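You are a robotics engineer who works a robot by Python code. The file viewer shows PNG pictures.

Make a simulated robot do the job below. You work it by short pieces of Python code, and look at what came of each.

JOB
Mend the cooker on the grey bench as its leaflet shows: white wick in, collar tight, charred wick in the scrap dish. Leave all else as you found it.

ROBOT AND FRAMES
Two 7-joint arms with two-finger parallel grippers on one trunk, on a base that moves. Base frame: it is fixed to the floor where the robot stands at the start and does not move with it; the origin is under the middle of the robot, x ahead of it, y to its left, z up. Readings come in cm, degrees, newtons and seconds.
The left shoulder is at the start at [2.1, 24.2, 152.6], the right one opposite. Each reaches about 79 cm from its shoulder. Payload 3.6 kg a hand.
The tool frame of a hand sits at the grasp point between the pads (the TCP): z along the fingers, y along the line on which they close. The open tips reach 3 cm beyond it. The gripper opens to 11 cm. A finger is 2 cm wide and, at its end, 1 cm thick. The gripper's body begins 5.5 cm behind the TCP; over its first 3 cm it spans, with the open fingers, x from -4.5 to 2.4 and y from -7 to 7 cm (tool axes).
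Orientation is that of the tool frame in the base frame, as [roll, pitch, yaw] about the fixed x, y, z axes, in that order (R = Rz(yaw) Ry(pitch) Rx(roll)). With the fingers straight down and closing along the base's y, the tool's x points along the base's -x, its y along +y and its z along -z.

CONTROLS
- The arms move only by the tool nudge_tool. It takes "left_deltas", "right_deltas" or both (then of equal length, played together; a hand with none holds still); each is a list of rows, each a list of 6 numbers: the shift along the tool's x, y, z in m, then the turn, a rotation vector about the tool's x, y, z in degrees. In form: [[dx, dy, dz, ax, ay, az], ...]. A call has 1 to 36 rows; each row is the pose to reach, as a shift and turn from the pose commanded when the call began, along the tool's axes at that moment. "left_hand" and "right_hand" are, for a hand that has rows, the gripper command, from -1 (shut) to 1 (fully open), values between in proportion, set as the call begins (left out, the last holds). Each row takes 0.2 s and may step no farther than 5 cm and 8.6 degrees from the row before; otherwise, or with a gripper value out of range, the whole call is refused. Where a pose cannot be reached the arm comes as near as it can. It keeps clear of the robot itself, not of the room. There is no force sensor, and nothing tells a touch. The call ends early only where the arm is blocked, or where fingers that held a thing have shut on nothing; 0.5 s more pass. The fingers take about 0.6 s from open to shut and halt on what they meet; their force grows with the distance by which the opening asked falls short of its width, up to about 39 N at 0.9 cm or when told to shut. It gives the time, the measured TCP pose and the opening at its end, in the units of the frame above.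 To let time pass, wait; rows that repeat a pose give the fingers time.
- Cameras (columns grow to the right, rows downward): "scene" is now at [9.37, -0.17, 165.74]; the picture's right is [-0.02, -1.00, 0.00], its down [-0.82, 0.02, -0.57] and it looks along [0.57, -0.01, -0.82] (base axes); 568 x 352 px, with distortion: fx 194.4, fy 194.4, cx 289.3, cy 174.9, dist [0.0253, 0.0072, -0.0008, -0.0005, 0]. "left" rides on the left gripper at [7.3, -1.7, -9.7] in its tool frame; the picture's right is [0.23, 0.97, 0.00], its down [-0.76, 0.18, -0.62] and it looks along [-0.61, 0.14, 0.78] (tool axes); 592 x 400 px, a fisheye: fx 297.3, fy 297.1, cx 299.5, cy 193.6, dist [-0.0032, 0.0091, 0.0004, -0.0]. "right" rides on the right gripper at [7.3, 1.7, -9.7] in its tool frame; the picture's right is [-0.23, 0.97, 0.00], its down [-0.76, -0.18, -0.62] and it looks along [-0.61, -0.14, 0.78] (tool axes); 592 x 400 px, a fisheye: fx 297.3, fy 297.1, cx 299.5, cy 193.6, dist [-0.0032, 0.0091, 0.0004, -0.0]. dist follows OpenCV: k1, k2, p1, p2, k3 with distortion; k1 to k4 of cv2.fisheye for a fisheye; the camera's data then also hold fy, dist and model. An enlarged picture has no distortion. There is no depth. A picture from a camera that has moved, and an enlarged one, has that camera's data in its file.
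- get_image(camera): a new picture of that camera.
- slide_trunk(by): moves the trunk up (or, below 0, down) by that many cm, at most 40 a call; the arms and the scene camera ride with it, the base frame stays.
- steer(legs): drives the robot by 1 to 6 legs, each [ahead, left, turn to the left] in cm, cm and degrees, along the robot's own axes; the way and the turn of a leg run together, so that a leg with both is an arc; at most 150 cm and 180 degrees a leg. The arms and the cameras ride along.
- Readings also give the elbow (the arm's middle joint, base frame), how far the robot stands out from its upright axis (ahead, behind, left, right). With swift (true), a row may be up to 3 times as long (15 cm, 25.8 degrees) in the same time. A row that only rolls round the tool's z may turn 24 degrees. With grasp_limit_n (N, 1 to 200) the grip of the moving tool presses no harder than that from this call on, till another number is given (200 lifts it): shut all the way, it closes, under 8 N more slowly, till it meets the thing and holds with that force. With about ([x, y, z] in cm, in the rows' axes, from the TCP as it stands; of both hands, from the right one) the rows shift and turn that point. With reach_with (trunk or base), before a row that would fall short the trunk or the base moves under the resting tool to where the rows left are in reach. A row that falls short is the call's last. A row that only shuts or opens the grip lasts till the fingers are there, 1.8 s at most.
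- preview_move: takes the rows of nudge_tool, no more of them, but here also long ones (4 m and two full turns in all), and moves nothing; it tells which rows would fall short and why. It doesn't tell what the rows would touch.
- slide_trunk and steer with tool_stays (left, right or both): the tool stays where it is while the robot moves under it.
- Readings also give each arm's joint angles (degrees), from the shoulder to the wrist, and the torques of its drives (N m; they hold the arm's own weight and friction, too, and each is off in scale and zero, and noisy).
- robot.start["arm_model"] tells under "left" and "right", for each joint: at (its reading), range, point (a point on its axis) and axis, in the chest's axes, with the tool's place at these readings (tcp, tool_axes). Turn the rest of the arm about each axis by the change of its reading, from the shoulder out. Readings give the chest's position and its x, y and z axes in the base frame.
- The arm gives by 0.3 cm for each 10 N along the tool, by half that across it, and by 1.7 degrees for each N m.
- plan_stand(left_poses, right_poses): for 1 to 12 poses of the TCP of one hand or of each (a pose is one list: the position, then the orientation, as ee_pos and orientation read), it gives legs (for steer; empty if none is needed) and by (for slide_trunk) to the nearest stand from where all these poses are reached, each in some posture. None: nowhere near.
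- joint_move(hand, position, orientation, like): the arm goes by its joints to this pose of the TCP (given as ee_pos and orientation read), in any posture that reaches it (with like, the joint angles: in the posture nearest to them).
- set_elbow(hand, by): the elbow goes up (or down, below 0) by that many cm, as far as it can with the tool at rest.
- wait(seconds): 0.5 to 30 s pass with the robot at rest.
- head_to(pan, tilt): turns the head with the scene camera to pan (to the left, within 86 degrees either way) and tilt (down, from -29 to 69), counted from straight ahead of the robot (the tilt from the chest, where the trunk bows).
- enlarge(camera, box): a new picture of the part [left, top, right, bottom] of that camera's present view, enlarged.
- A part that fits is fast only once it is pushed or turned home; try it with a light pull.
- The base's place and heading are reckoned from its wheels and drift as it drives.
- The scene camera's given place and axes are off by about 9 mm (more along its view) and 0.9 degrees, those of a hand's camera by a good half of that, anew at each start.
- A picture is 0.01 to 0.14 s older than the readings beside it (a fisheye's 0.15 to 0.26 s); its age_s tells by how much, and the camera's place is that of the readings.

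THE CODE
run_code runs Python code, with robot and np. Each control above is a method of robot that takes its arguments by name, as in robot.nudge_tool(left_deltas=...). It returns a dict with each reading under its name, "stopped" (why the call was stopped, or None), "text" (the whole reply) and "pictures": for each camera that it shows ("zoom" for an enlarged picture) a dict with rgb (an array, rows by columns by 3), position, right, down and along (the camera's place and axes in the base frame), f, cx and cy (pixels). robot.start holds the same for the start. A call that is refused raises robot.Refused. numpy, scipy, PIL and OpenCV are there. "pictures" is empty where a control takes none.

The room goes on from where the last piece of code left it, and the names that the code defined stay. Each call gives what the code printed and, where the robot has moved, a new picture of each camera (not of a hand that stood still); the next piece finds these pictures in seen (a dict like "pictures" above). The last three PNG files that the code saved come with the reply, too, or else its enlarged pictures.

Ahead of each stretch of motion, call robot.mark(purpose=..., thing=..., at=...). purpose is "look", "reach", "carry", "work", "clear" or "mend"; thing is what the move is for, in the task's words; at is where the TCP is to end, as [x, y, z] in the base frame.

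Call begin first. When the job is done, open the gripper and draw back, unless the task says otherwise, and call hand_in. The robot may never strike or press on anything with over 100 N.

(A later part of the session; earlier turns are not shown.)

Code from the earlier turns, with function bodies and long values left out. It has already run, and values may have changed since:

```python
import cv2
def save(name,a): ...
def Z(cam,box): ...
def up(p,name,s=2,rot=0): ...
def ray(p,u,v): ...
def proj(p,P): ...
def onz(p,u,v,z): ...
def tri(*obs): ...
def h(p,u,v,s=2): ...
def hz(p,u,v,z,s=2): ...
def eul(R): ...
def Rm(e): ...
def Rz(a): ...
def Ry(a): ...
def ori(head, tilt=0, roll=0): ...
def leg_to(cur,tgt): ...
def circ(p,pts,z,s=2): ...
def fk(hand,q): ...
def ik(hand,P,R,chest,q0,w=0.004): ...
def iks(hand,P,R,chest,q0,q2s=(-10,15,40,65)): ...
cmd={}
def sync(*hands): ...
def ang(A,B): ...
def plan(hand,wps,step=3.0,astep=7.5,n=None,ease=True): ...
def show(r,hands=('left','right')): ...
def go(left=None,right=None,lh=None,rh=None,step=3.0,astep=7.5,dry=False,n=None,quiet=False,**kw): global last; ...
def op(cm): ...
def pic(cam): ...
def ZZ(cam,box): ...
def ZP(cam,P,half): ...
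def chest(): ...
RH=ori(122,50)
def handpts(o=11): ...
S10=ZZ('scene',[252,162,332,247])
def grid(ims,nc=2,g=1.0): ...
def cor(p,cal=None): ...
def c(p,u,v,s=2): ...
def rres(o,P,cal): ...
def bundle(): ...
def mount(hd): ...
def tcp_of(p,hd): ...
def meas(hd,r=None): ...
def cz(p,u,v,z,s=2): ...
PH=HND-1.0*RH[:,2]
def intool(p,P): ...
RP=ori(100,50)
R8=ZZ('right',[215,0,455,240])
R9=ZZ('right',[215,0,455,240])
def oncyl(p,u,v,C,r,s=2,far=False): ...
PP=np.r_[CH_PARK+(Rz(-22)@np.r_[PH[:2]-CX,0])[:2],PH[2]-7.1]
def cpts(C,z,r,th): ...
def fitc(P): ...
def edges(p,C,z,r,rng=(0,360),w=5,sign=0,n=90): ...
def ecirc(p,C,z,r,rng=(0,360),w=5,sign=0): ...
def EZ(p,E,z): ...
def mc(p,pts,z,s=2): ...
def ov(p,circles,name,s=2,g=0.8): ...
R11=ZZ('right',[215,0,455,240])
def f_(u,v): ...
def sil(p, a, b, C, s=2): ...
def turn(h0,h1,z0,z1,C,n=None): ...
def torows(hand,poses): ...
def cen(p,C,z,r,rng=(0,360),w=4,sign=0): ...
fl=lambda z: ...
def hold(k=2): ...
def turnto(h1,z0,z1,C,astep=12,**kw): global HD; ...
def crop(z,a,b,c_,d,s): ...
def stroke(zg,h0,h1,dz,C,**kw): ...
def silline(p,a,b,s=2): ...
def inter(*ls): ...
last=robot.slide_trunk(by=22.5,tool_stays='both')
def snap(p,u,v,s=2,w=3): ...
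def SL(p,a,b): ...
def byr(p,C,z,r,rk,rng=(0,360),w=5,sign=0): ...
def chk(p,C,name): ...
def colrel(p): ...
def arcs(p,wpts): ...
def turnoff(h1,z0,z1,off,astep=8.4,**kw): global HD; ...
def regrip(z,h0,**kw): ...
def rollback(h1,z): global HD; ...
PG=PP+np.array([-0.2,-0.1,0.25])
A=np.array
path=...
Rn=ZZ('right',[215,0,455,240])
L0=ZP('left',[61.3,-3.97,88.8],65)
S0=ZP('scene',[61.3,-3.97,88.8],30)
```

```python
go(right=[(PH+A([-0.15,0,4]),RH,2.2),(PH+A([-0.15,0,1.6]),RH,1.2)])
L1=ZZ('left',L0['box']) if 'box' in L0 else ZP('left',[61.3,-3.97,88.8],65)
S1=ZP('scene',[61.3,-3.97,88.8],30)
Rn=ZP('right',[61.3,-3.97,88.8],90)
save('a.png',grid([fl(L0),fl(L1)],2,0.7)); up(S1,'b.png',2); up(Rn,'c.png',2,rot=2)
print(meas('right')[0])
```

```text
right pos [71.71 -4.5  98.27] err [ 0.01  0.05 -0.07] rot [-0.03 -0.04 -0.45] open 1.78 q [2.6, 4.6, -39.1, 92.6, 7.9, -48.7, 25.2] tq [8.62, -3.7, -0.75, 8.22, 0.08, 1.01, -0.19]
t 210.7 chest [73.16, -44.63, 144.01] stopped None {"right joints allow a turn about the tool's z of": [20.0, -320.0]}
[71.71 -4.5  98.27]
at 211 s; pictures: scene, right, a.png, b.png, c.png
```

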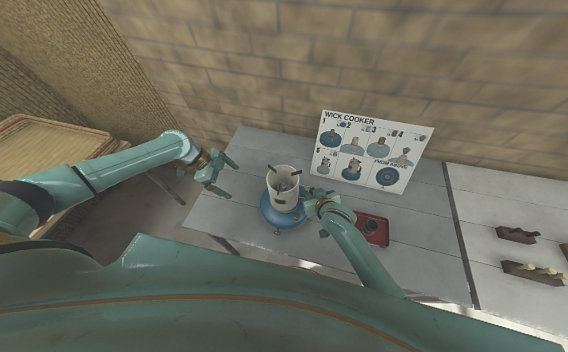

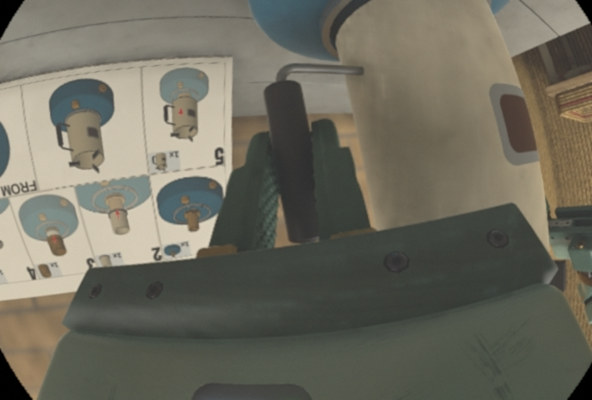

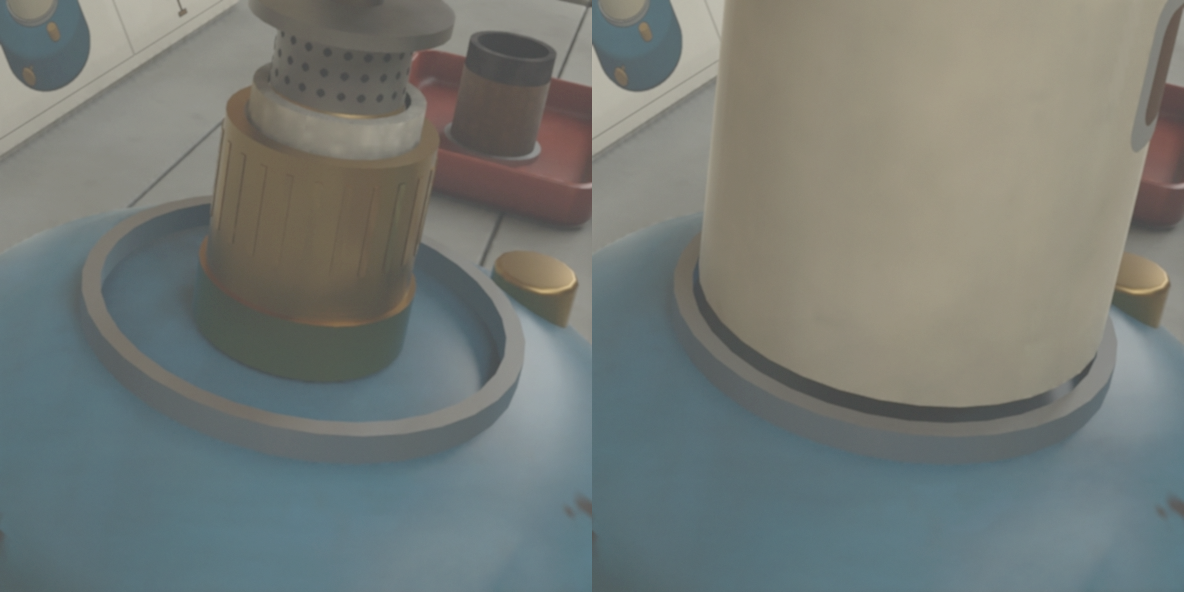

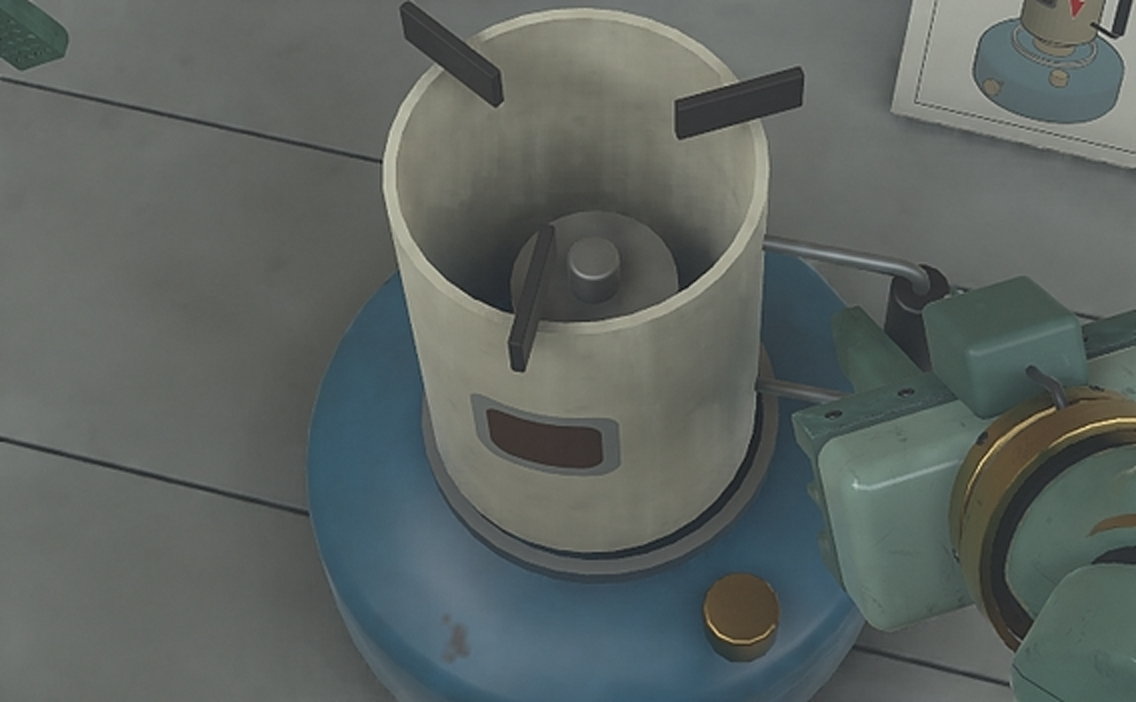

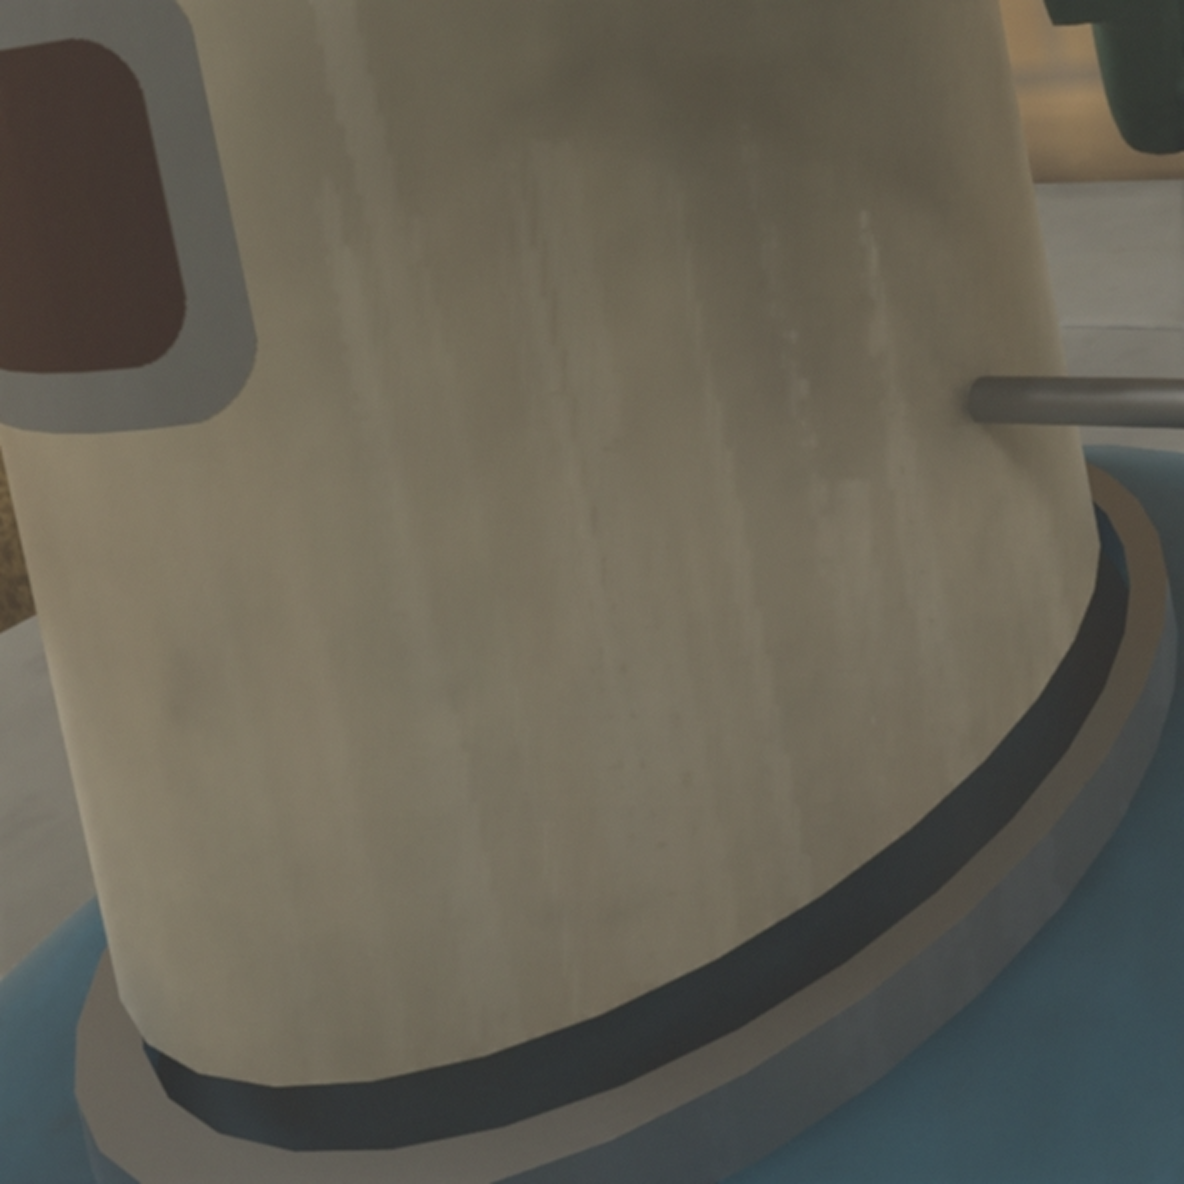

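```python
print(f_(100,100))
R20=Rn
def edge(p,u,v,du=1,dv=0,w=7):
    # strongest edge near 1x pixel along a direction
    im=cv2.GaussianBlur(p['rgb'].astype(np.float32),(0,0),0.8)
    ts=np.arange(-w,w+0.01,0.1)
    from scipy.ndimage import map_coordinates as mcs
    pr=np.stack([mcs(im[:,:,k],[v+ts*dv,u+ts*du],order=3) for k in range(3)],1)
    g=np.linalg.norm(np.gradient(pr,axis=0),axis=1);t=ts[np.argmax(g)]
    return u+t*du,v+t*dv
def pair(p,a,b,flip,s,w=3):
    H,W=p['rgb'].shape[:2];o=[]
    for u,v in (a,b):
        u=(u+0.5)/s-0.5;v=(v+0.5)/s-0.5
        if flip:u=W-1-u;v=H-1-v
        e=edge(p,u,v,w=w);o.append(((e[0]+0.5)*2-0.5,(e[1]+0.5)*2-0.5))
        print('  shift',round(e[0]-u,1),end='')
    return o
C=np.array([61.3,-3.97])
for nm,p,fp,s,ch,rg in (('right',R20,1,2,((115,975),(1096,520)),((80,1120),(1174,635))),('left',L1,1,1,((108,260),(510,320)),((82,295),(521,368))),('scene',S1,0,2,((430,425),(756,412)),((423,425),(778,412)))):
    a=sil(p,*pair(p,*ch,fp,s),C);b=sil(p,*pair(p,*rg,fp,s,w=2),C)
    print('\n',nm,'chim',a,'ring',b,'diff',a[0]-b[0])
```

```text
(1083, 1083)
  shift 0.3  shift 0.2  shift -2.0  shift -1.5
 right chim (array([-0.05, -0.07]), np.float64(5.402353159055648)) ring (array([0.06, 0.08]), np.float64(5.994695040323398)) diff [-0.11 -0.15]
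  shift 1.3  shift -3.0  shift -0.5  shift -1.3
 left chim (array([ 0.01, -0.03]), np.float64(5.524531415640522)) ring (array([ 0., -0.]), np.float64(6.0629074235936695)) diff [ 0.   -0.02]
  shift 1.0  shift -0.6  shift -0.8  shift 0.0
 scene chim (array([-0.19, -0.06]), np.float64(5.462863633678147)) ring (array([0.01, 0.  ]), np.float64(6.020272039105894)) diff [-0.2  -0.06]
at 211 s; pictures: none, as the robot has not moved
```

```python
go(right=[(PH+A([0.05,0.09,1.3]),RH)])
def views():
    global L1,S1,R20
    L1=ZP('left',[61.3,-3.97,88.8],65)
    S1=ZP('scene',[61.3,-3.97,88.8],30)
    R20=ZP('right',[61.3,-3.97,88.8],90)
    up(L1,'a.png',2,rot=2); up(S1,'b.png',2); up(R20,'c.png',2,rot=2)
views()
```

```text
right pos [72.08 -4.51 97.86] err [ 0.17 -0.05 -0.18] rot [-0.02 -0.13 -0.37] open 1.78 q [2.7, 5.0, -39.1, 92.1, 7.9, -47.9, 25.0] tq [7.52, -4.24, -0.85, 8.31, 0.11, 0.89, -0.1]
t 211.4 chest [73.16, -44.62, 144.01] stopped None {"right joints allow a turn about the tool's z of": [20.0, -320.0]}
at 211 s; pictures: scene, right, a.png, b.png, c.png
```

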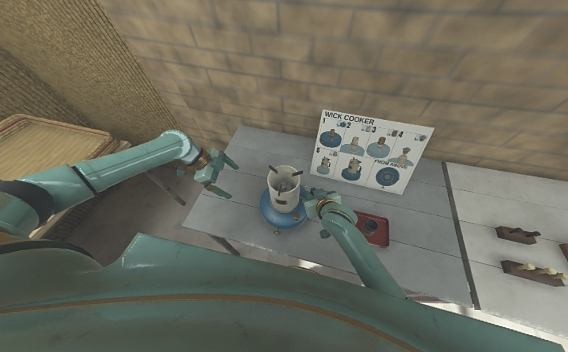

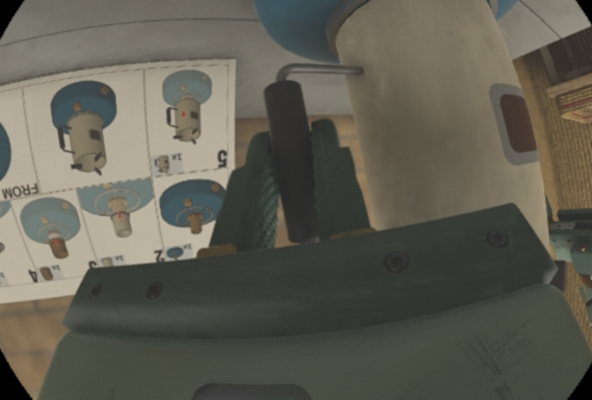

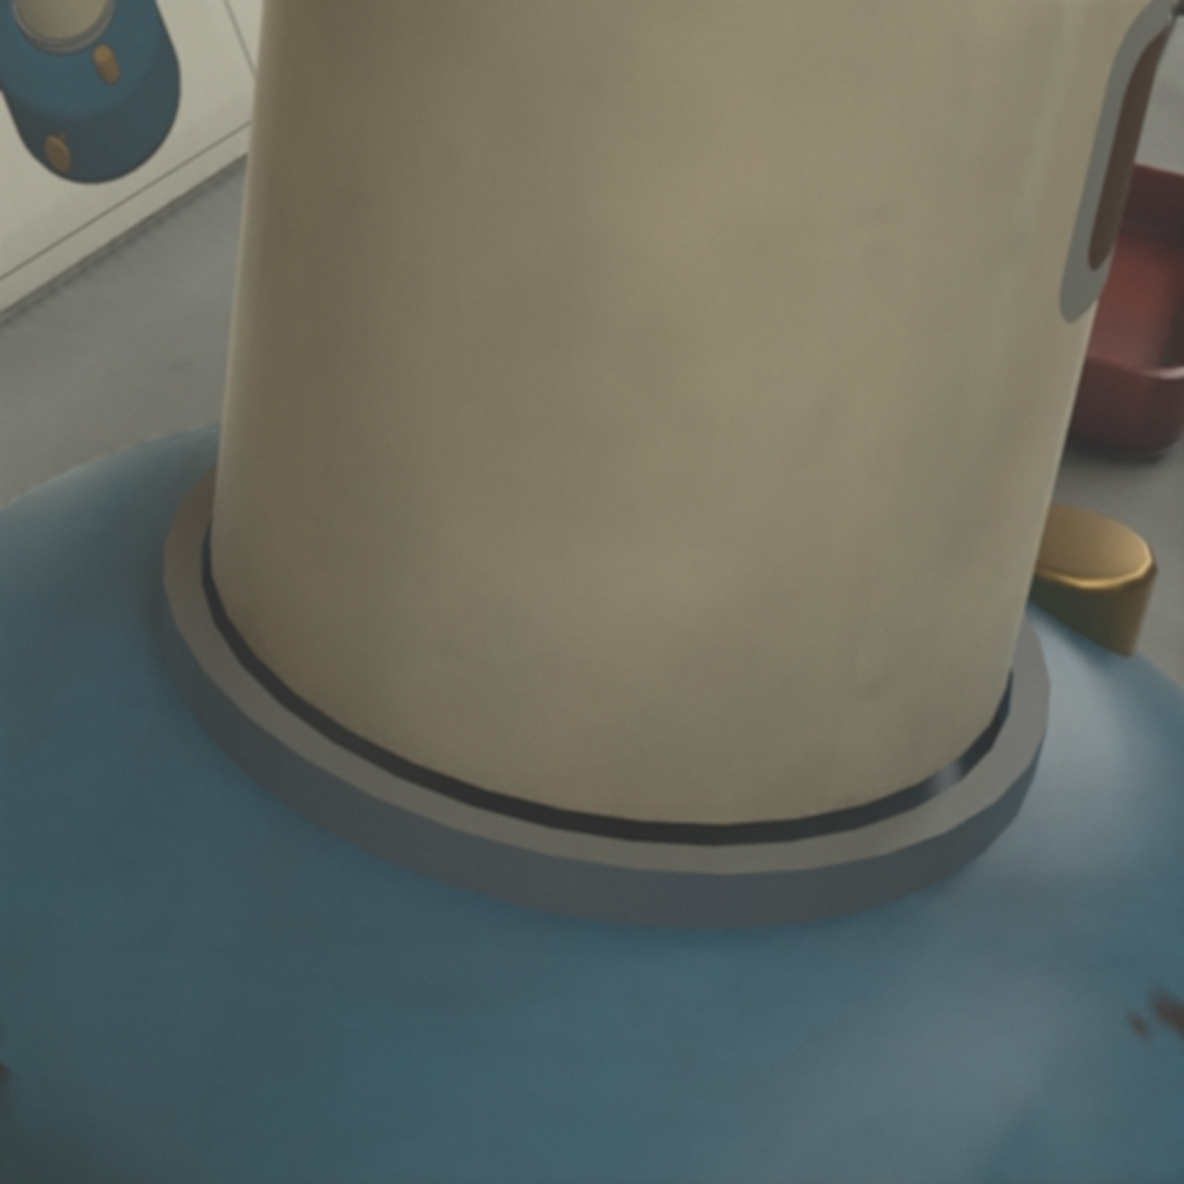

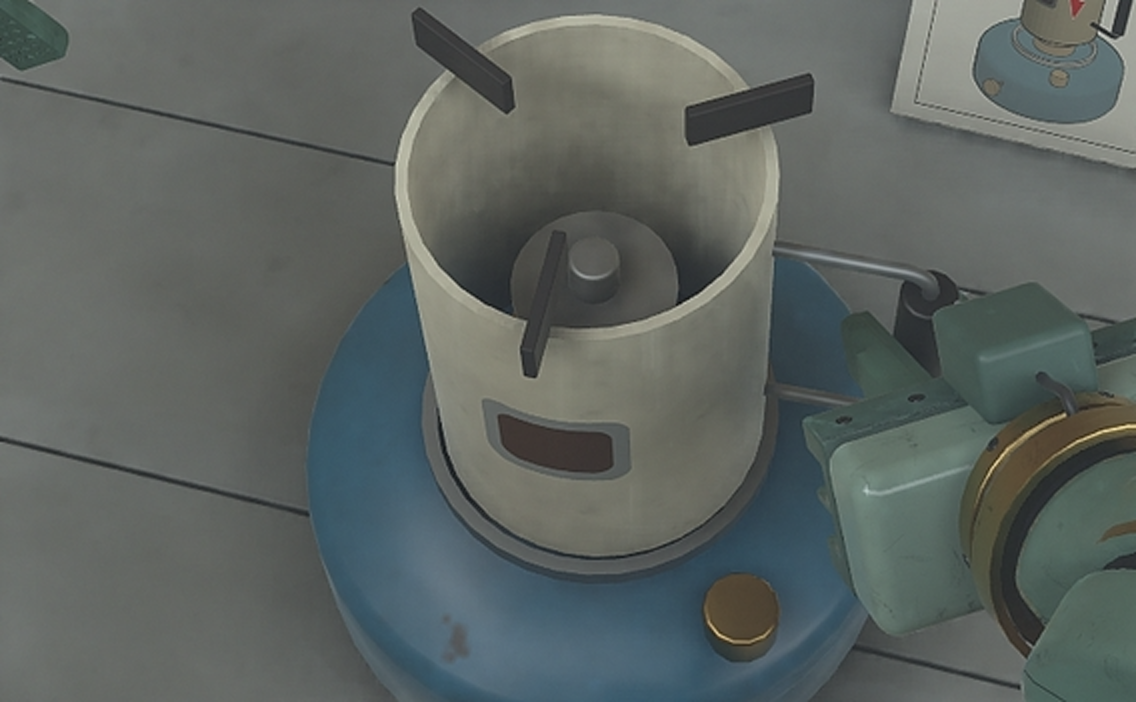

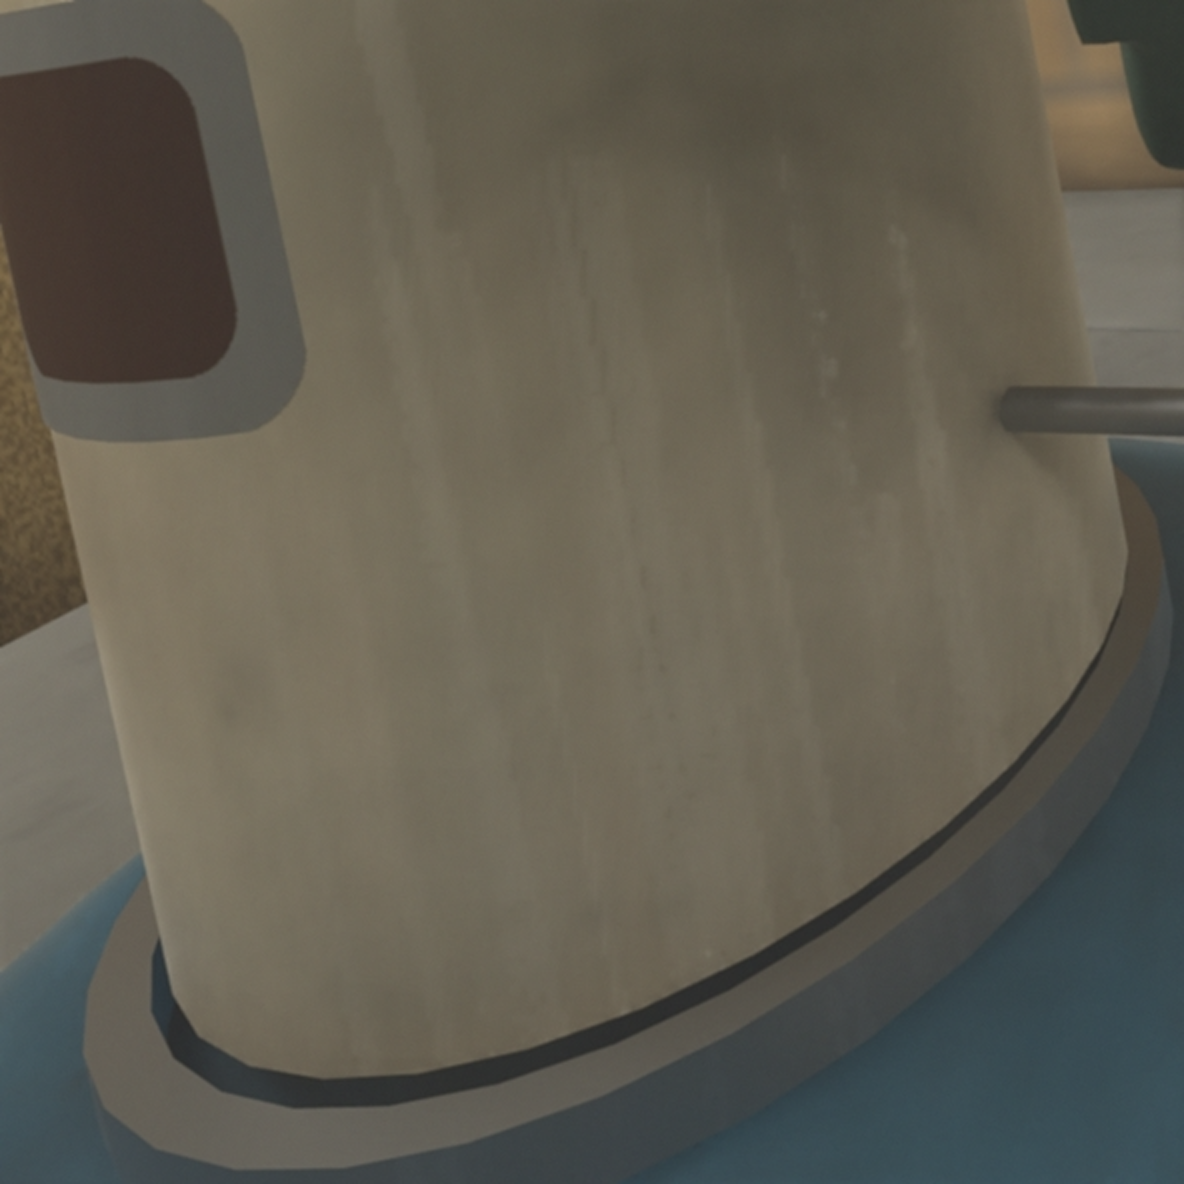

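```python
go(right=[(PH+A([-0.03,0.09,1.2]),RH),(PH+A([-0.03,0.09,0.7]),RH,0.3)])
views()
```

```text
right pos [72.02 -4.39 97.4 ] err [ 0.19  0.07 -0.05] rot [ 0.07 -0.09 -0.38] open 1.78 q [2.8, 4.8, -39.2, 90.9, 7.3, -46.7, 24.9] tq [8.37, -3.23, -1.01, 7.89, 0.22, 0.86, -0.17]
t 212.2 chest [73.16, -44.62, 144.01] stopped None {"right joints allow a turn about the tool's z of": [20.0, -320.0]}
at 212 s; pictures: scene, right, a.png, b.png, c.png
```

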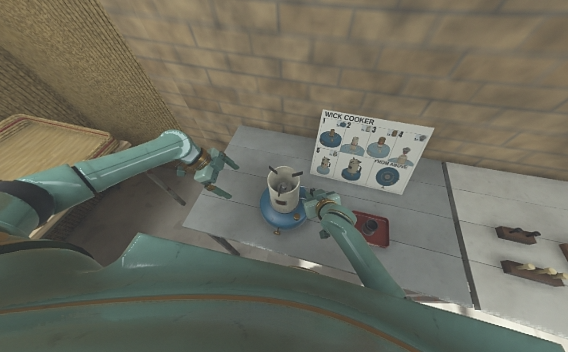

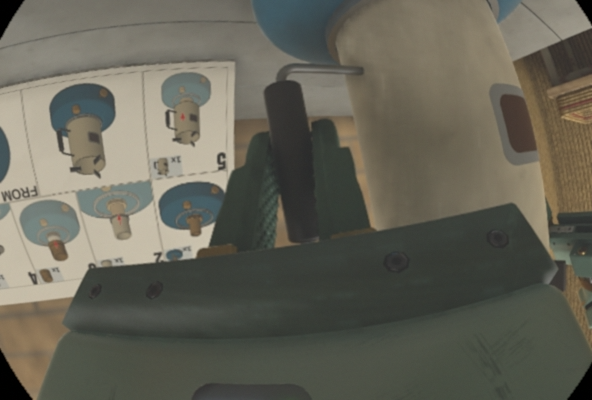

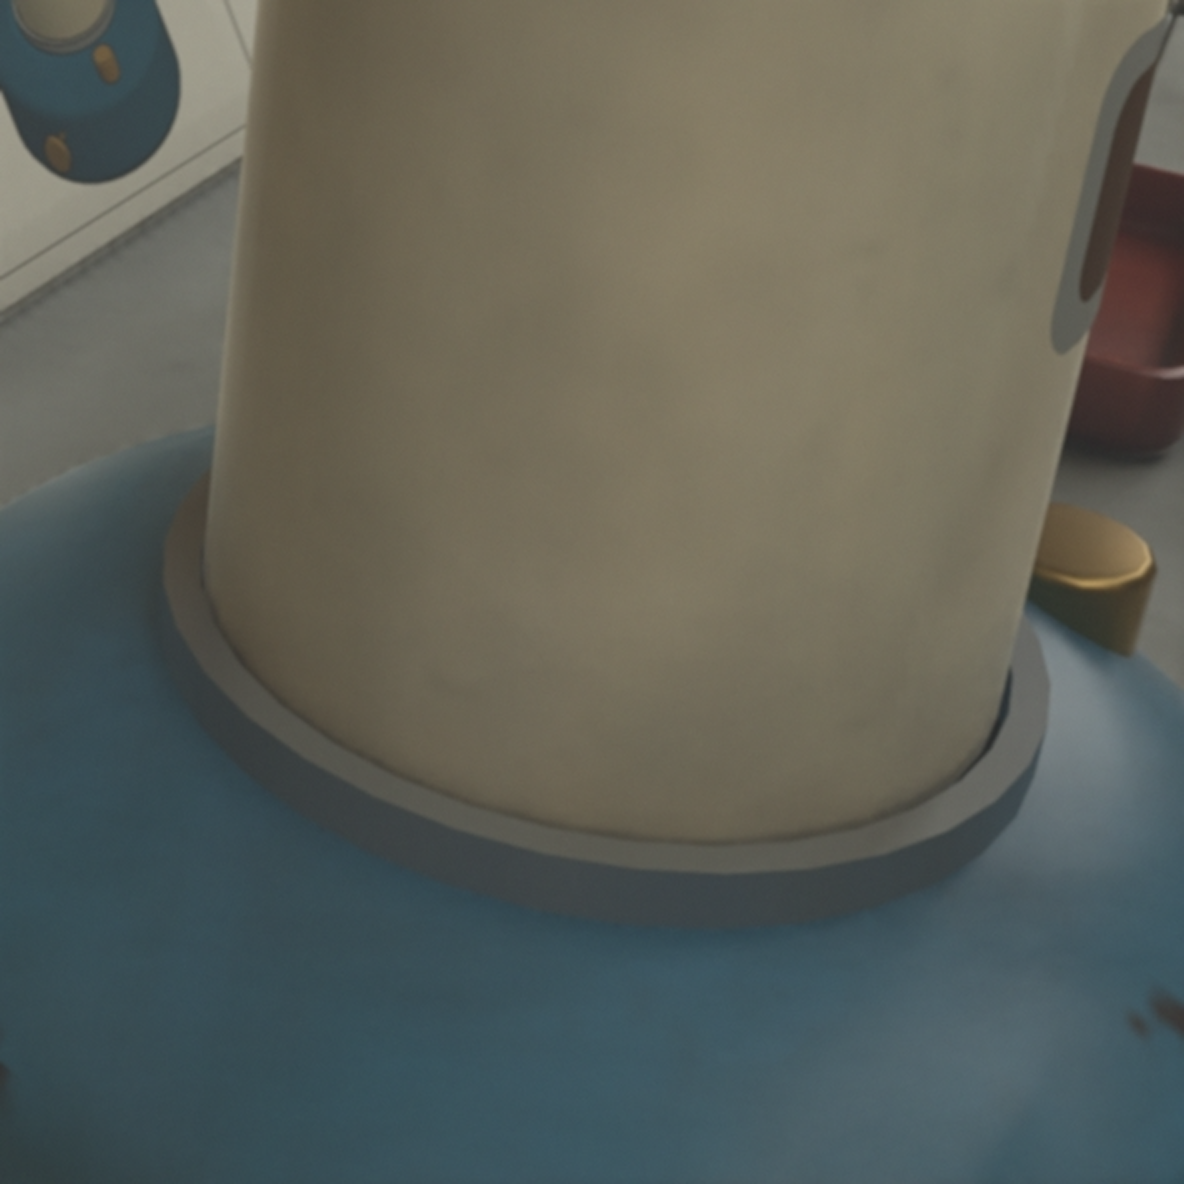

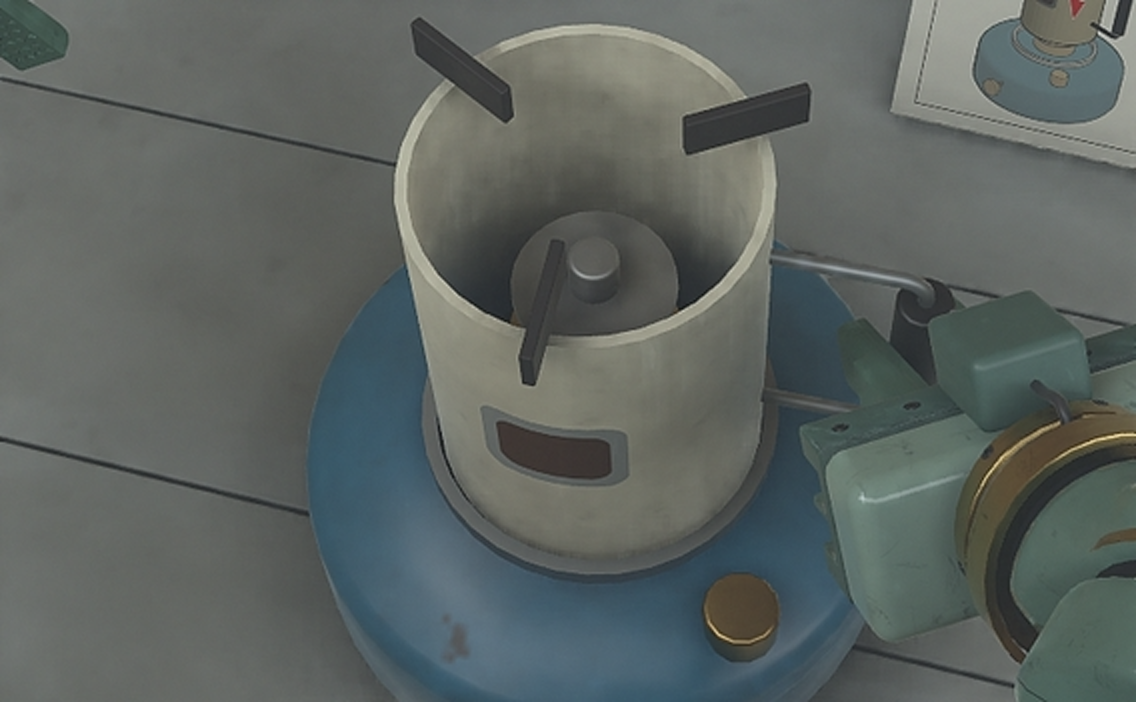

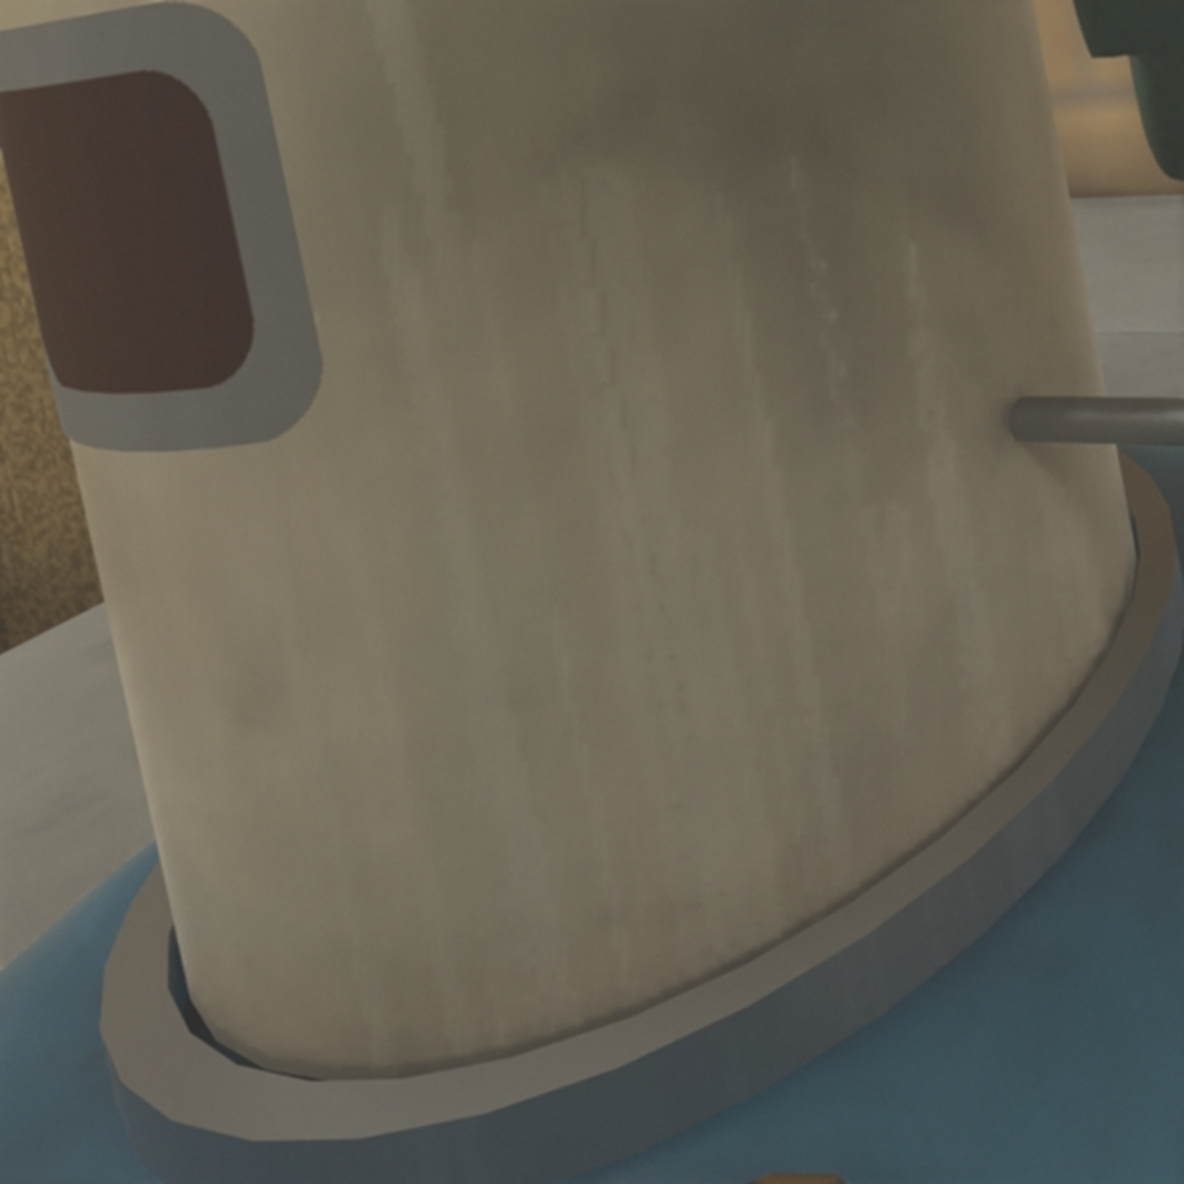

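```python
go(right=[(PH+A([-0.08,0.05,-0.12]),RH,0.42)])
Rn=ZZ('right',[215,0,455,240])
save('c.png',grid([fl(R8),fl(Rn)],2,0.8))
L1=ZP('left',[61.3,-3.97,88.8],65);S1=ZP('scene',[61.3,-3.97,88.8],30)
up(L1,'a.png',2,rot=2); up(S1,'b.png',2)
```

```text
right pos [71.98 -4.43 96.84] err [0.2  0.07 0.22] rot [ 0.29  0.55 -0.57] open 1.78 q [2.7, 4.8, -39.2, 89.6, 6.5, -44.5, 24.8] tq [4.12, -2.18, -2.35, 4.47, 0.51, 0.19, -0.25]
t 213.2 chest [73.22, -44.66, 144.02] stopped None {"right joints allow a turn about the tool's z of": [20.0, -320.0]}
at 213 s; pictures: scene, right, c.png, a.png, b.png
```

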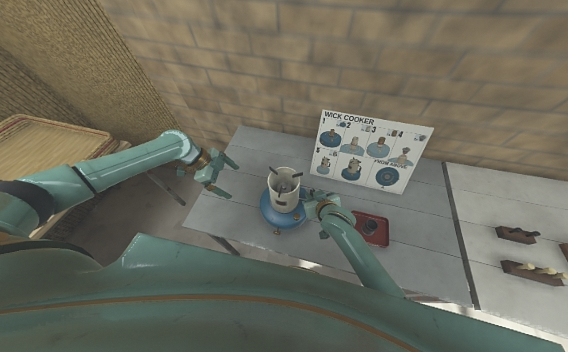

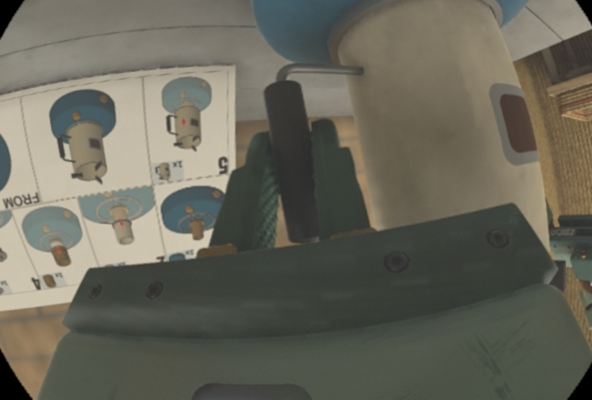

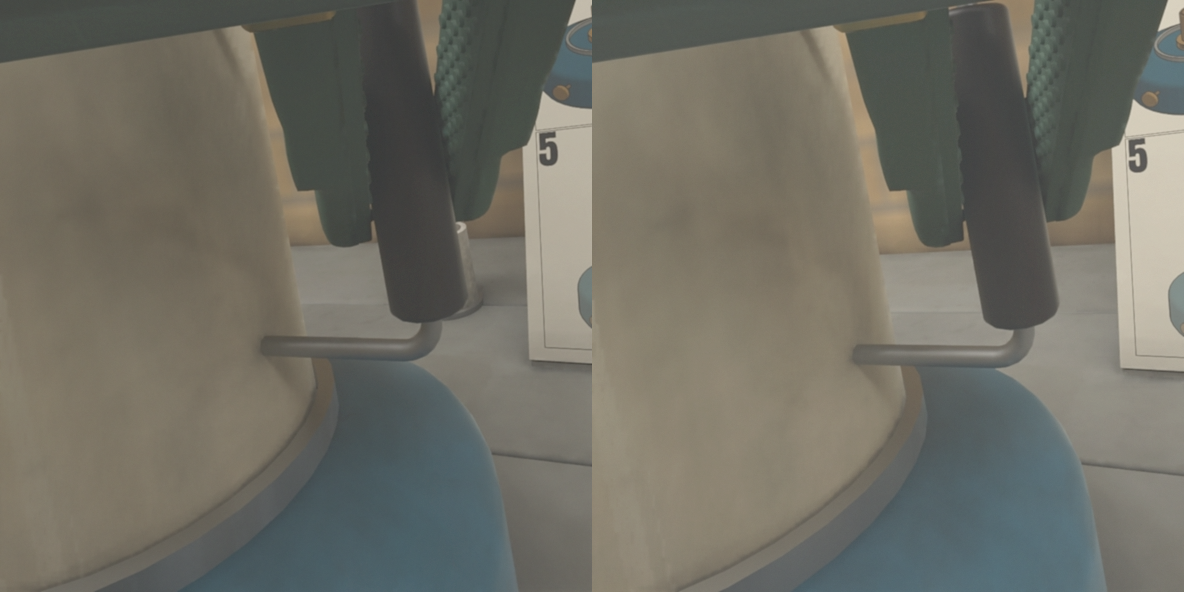

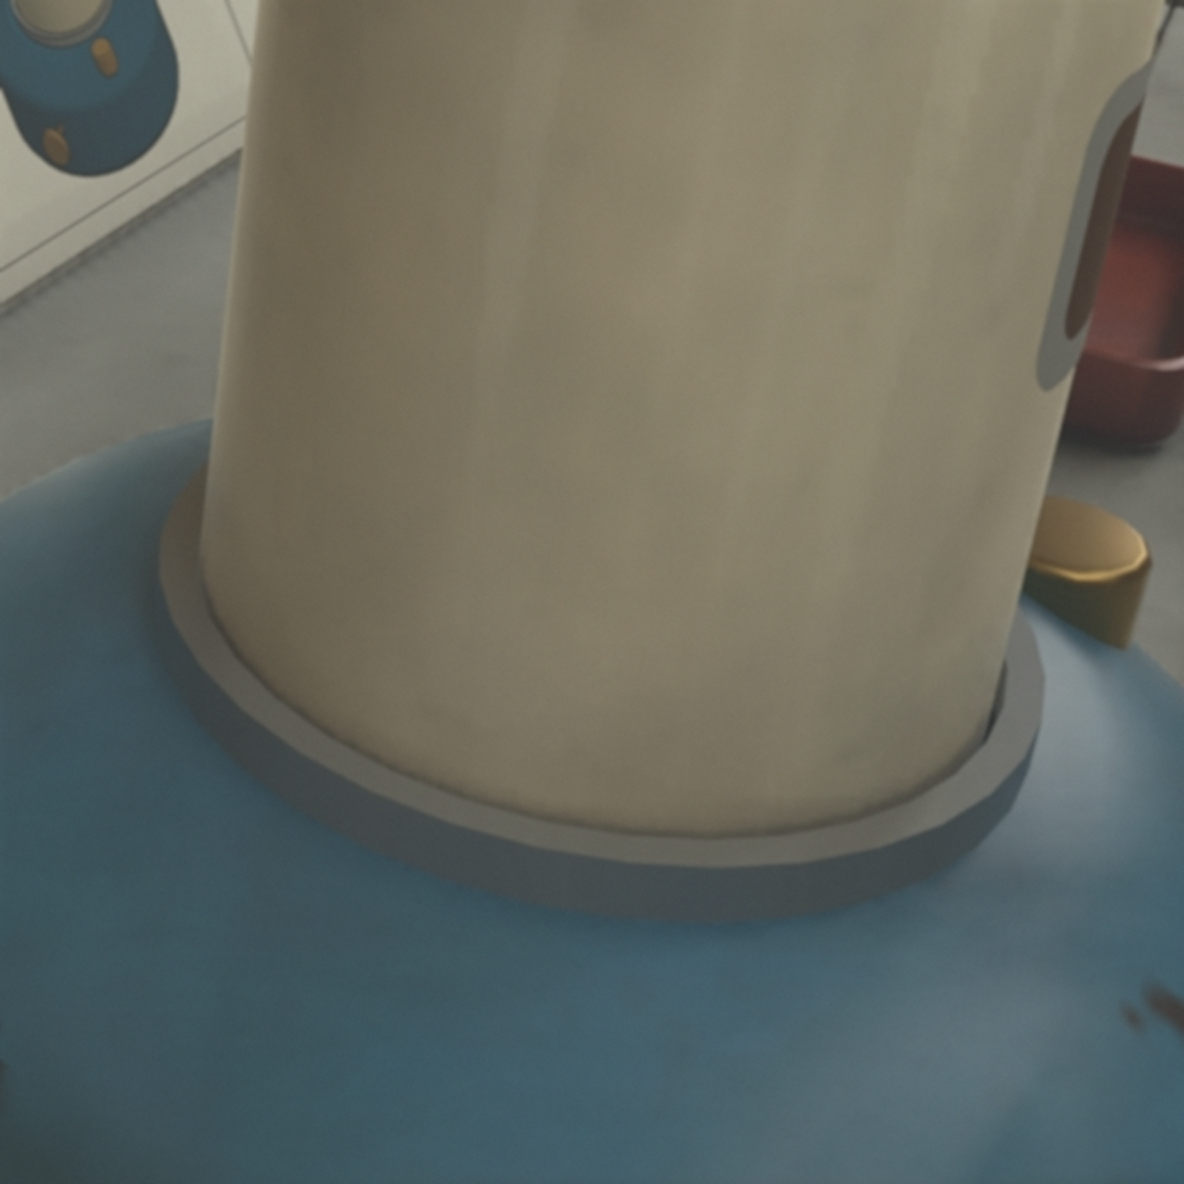

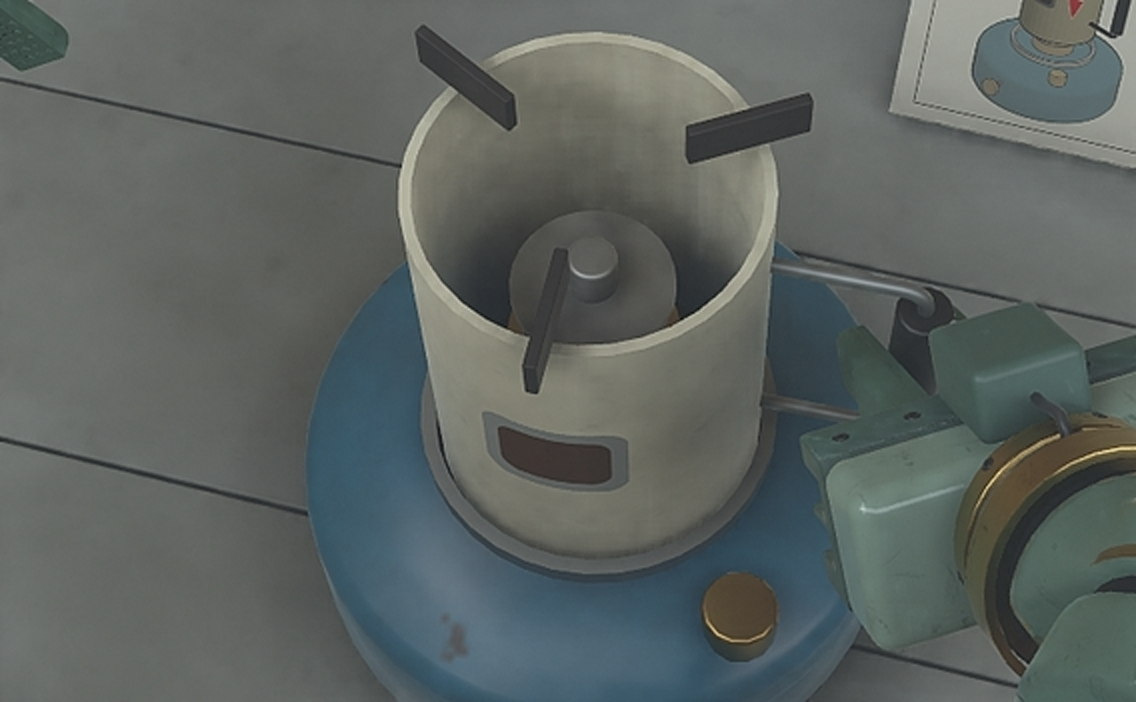

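```python
P0=cmd['right'][0].copy()
PE=P0-12*RH[:,2]+A([4,0,5])
go(right=[(P0-7*RH[:,2],RH,2.0),(PE,RH)],dry=True)
robot.mark(purpose='clear',thing='chimney',at=[float(x) for x in PE])
go(right=[(P0,RH)],rh=op(4.2))
if last['right_opening']>3.5:
    go(right=[(P0-7*RH[:,2],RH,2.0),(PE,RH)])
L1=ZP('left',[61.3,-3.97,88.8],65);S1=ZP('scene',[61.3,-3.97,88.8],30)
up(L1,'a.png',1,rot=2); up(S1,'b.png',2); up(pic('scene'),'c.png',2)
```

```text
9 every row is in reach
right pos [71.88 -4.5  96.55] err [ 0.1  -0.   -0.07] rot [ 0.1   0.01 -0.04] open 4.2 q [3.0, 4.8, -39.5, 88.8, 6.7, -44.5, 24.5] tq [7.36, -2.23, -0.83, 6.75, 0.06, 0.3, -0.36]
t 213.8 chest [73.15, -44.63, 144.01] stopped None {"right joints allow a turn about the tool's z of": [20.0, -320.0]}
right pos [ 80.87 -12.39 109.32] err [ 0.23 -0.09 -0.01] rot [-0.11 -0.07  0.01] open 4.2 q [-11.5, 20.1, -32.4, 131.8, 22.6, -71.5, 29.1] tq [4.12, 0.87, -0.32, 6.09, -0.07, 0.42, -0.3]
t 216.0 chest [73.07, -44.79, 144.16] stopped None {"right joints allow a turn about the tool's z of": [60.0, -320.0]}
at 216 s; pictures: scene, right, a.png, b.png, c.png
```

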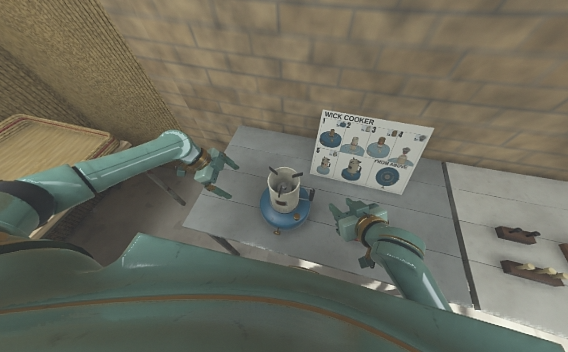

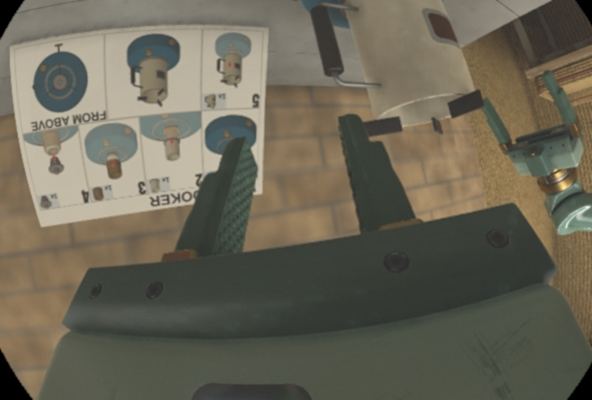

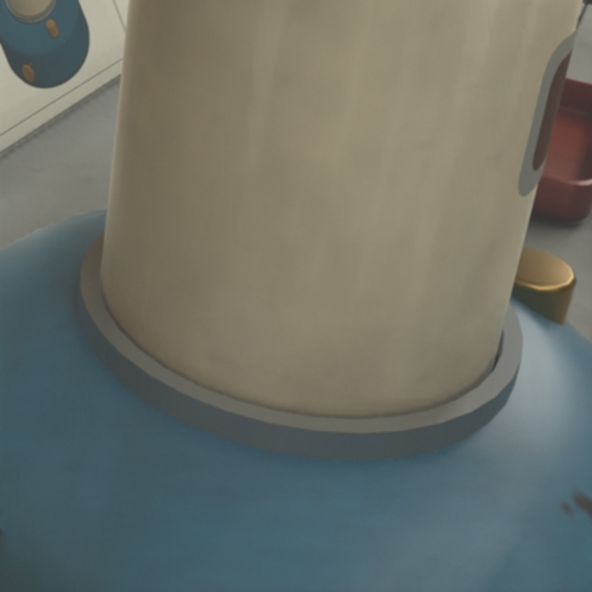

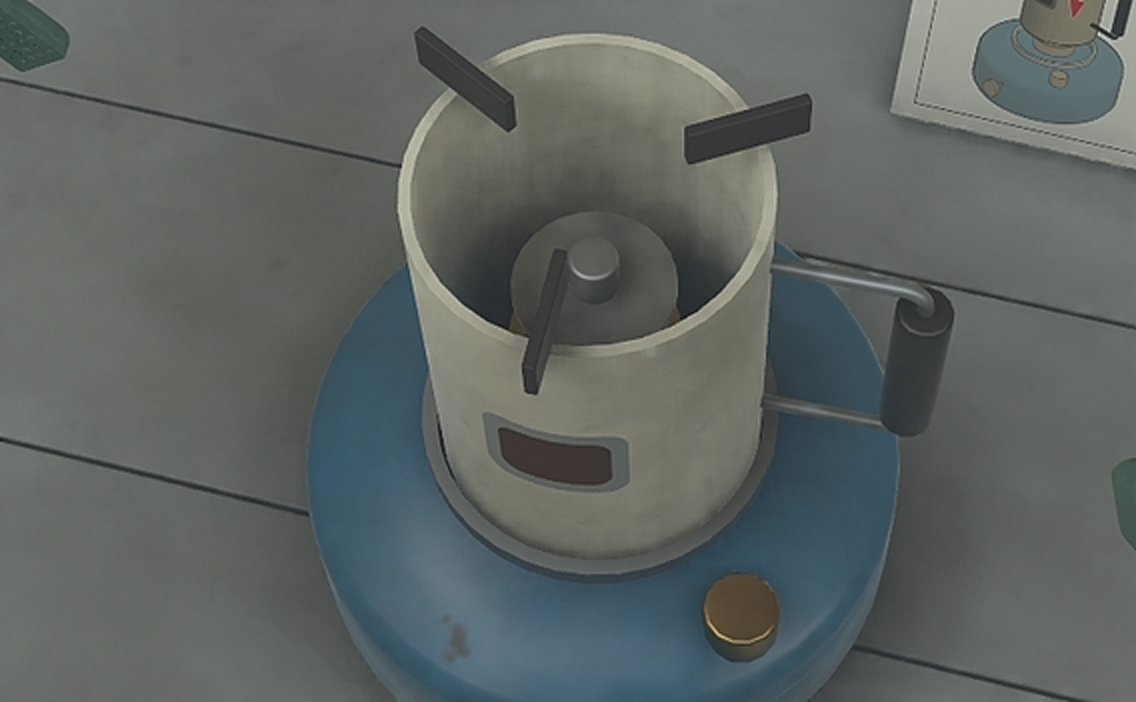

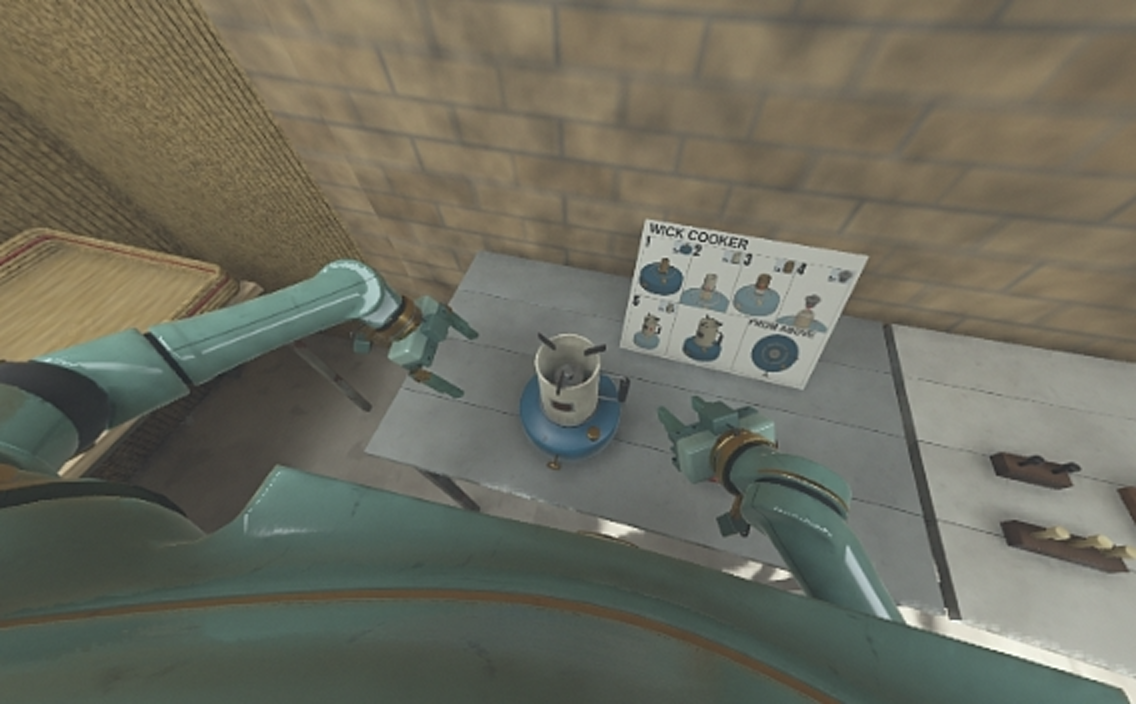

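```python
PR=A([104,-17,114]);RR=ori(105,45)
PL=cmd['left'][0]+A([-5,-4,7])
go(right=[(PR,RR)],left=[(PL,None)],dry=True)
robot.mark(purpose='clear',thing='cooker',at=[float(x) for x in PR])
go(right=[(PR,RR)],left=[(PL,None)],rh=1,lh=1,step=3.5)
S2=ZZ('scene',[235,100,445,260]); up(S2,'a.png',2)
S3=ZP('scene',[96,-5.6,83],24); up(S3,'b.png',2)
print(S10['rgb'].shape,S10['position'],S2['position']); up(S10,'c.png',2)
```

```text
10 right hand would fall short: row 6, 7, 8, 9, 10 (row 6: joint 4 at its end (1 is at the shoulder); short by 0.9 cm and 1.0 degrees; the last pose is in reach with the trunk moved by 5.0 cm; with reach_with the robot looks for a place from which the rows are in reach)
left pos [ 38.84  -9.42 106.29] err [ 1.84  1.58 -2.71] rot [ 0.07 -0.1   0.08] open 11.03 q [21.7, 68.8, -44.7, 100.2, 113.1, -68.3, -48.6] tq [9.89, 10.51, 6.79, 1.09, 0.56, -0.06, 0.11]
right pos [ 94.37 -14.85 111.9 ] err [-9.63  2.15 -2.1 ] rot [1.91 0.95 6.67] open 10.98 q [-27.2, 37.5, -10.1, 143.8, 33.2, -68.3, 36.2] tq [2.46, 5.32, 1.29, 6.12, -0.16, 0.29, -0.26]
t 217.5 chest [73.06, -44.78, 144.16] stopped None {'right hand out of reach, approached as far as the arm can': 'row 5 (row 5: joint 4 at its end (1 is at the shoulder); short by 1.3 cm and 1.0 degrees)', "left joints allow a turn about the tool's z of": [130.0, -220.0], "right joints allow a turn about the tool's z of": [110.0, -270.0]}
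(351, 568, 3) [ 71.34 -36.06 157.42] [ 71.33 -36.03 156.87]
at 217 s; pictures: scene, right, left, a.png, b.png, c.png
```

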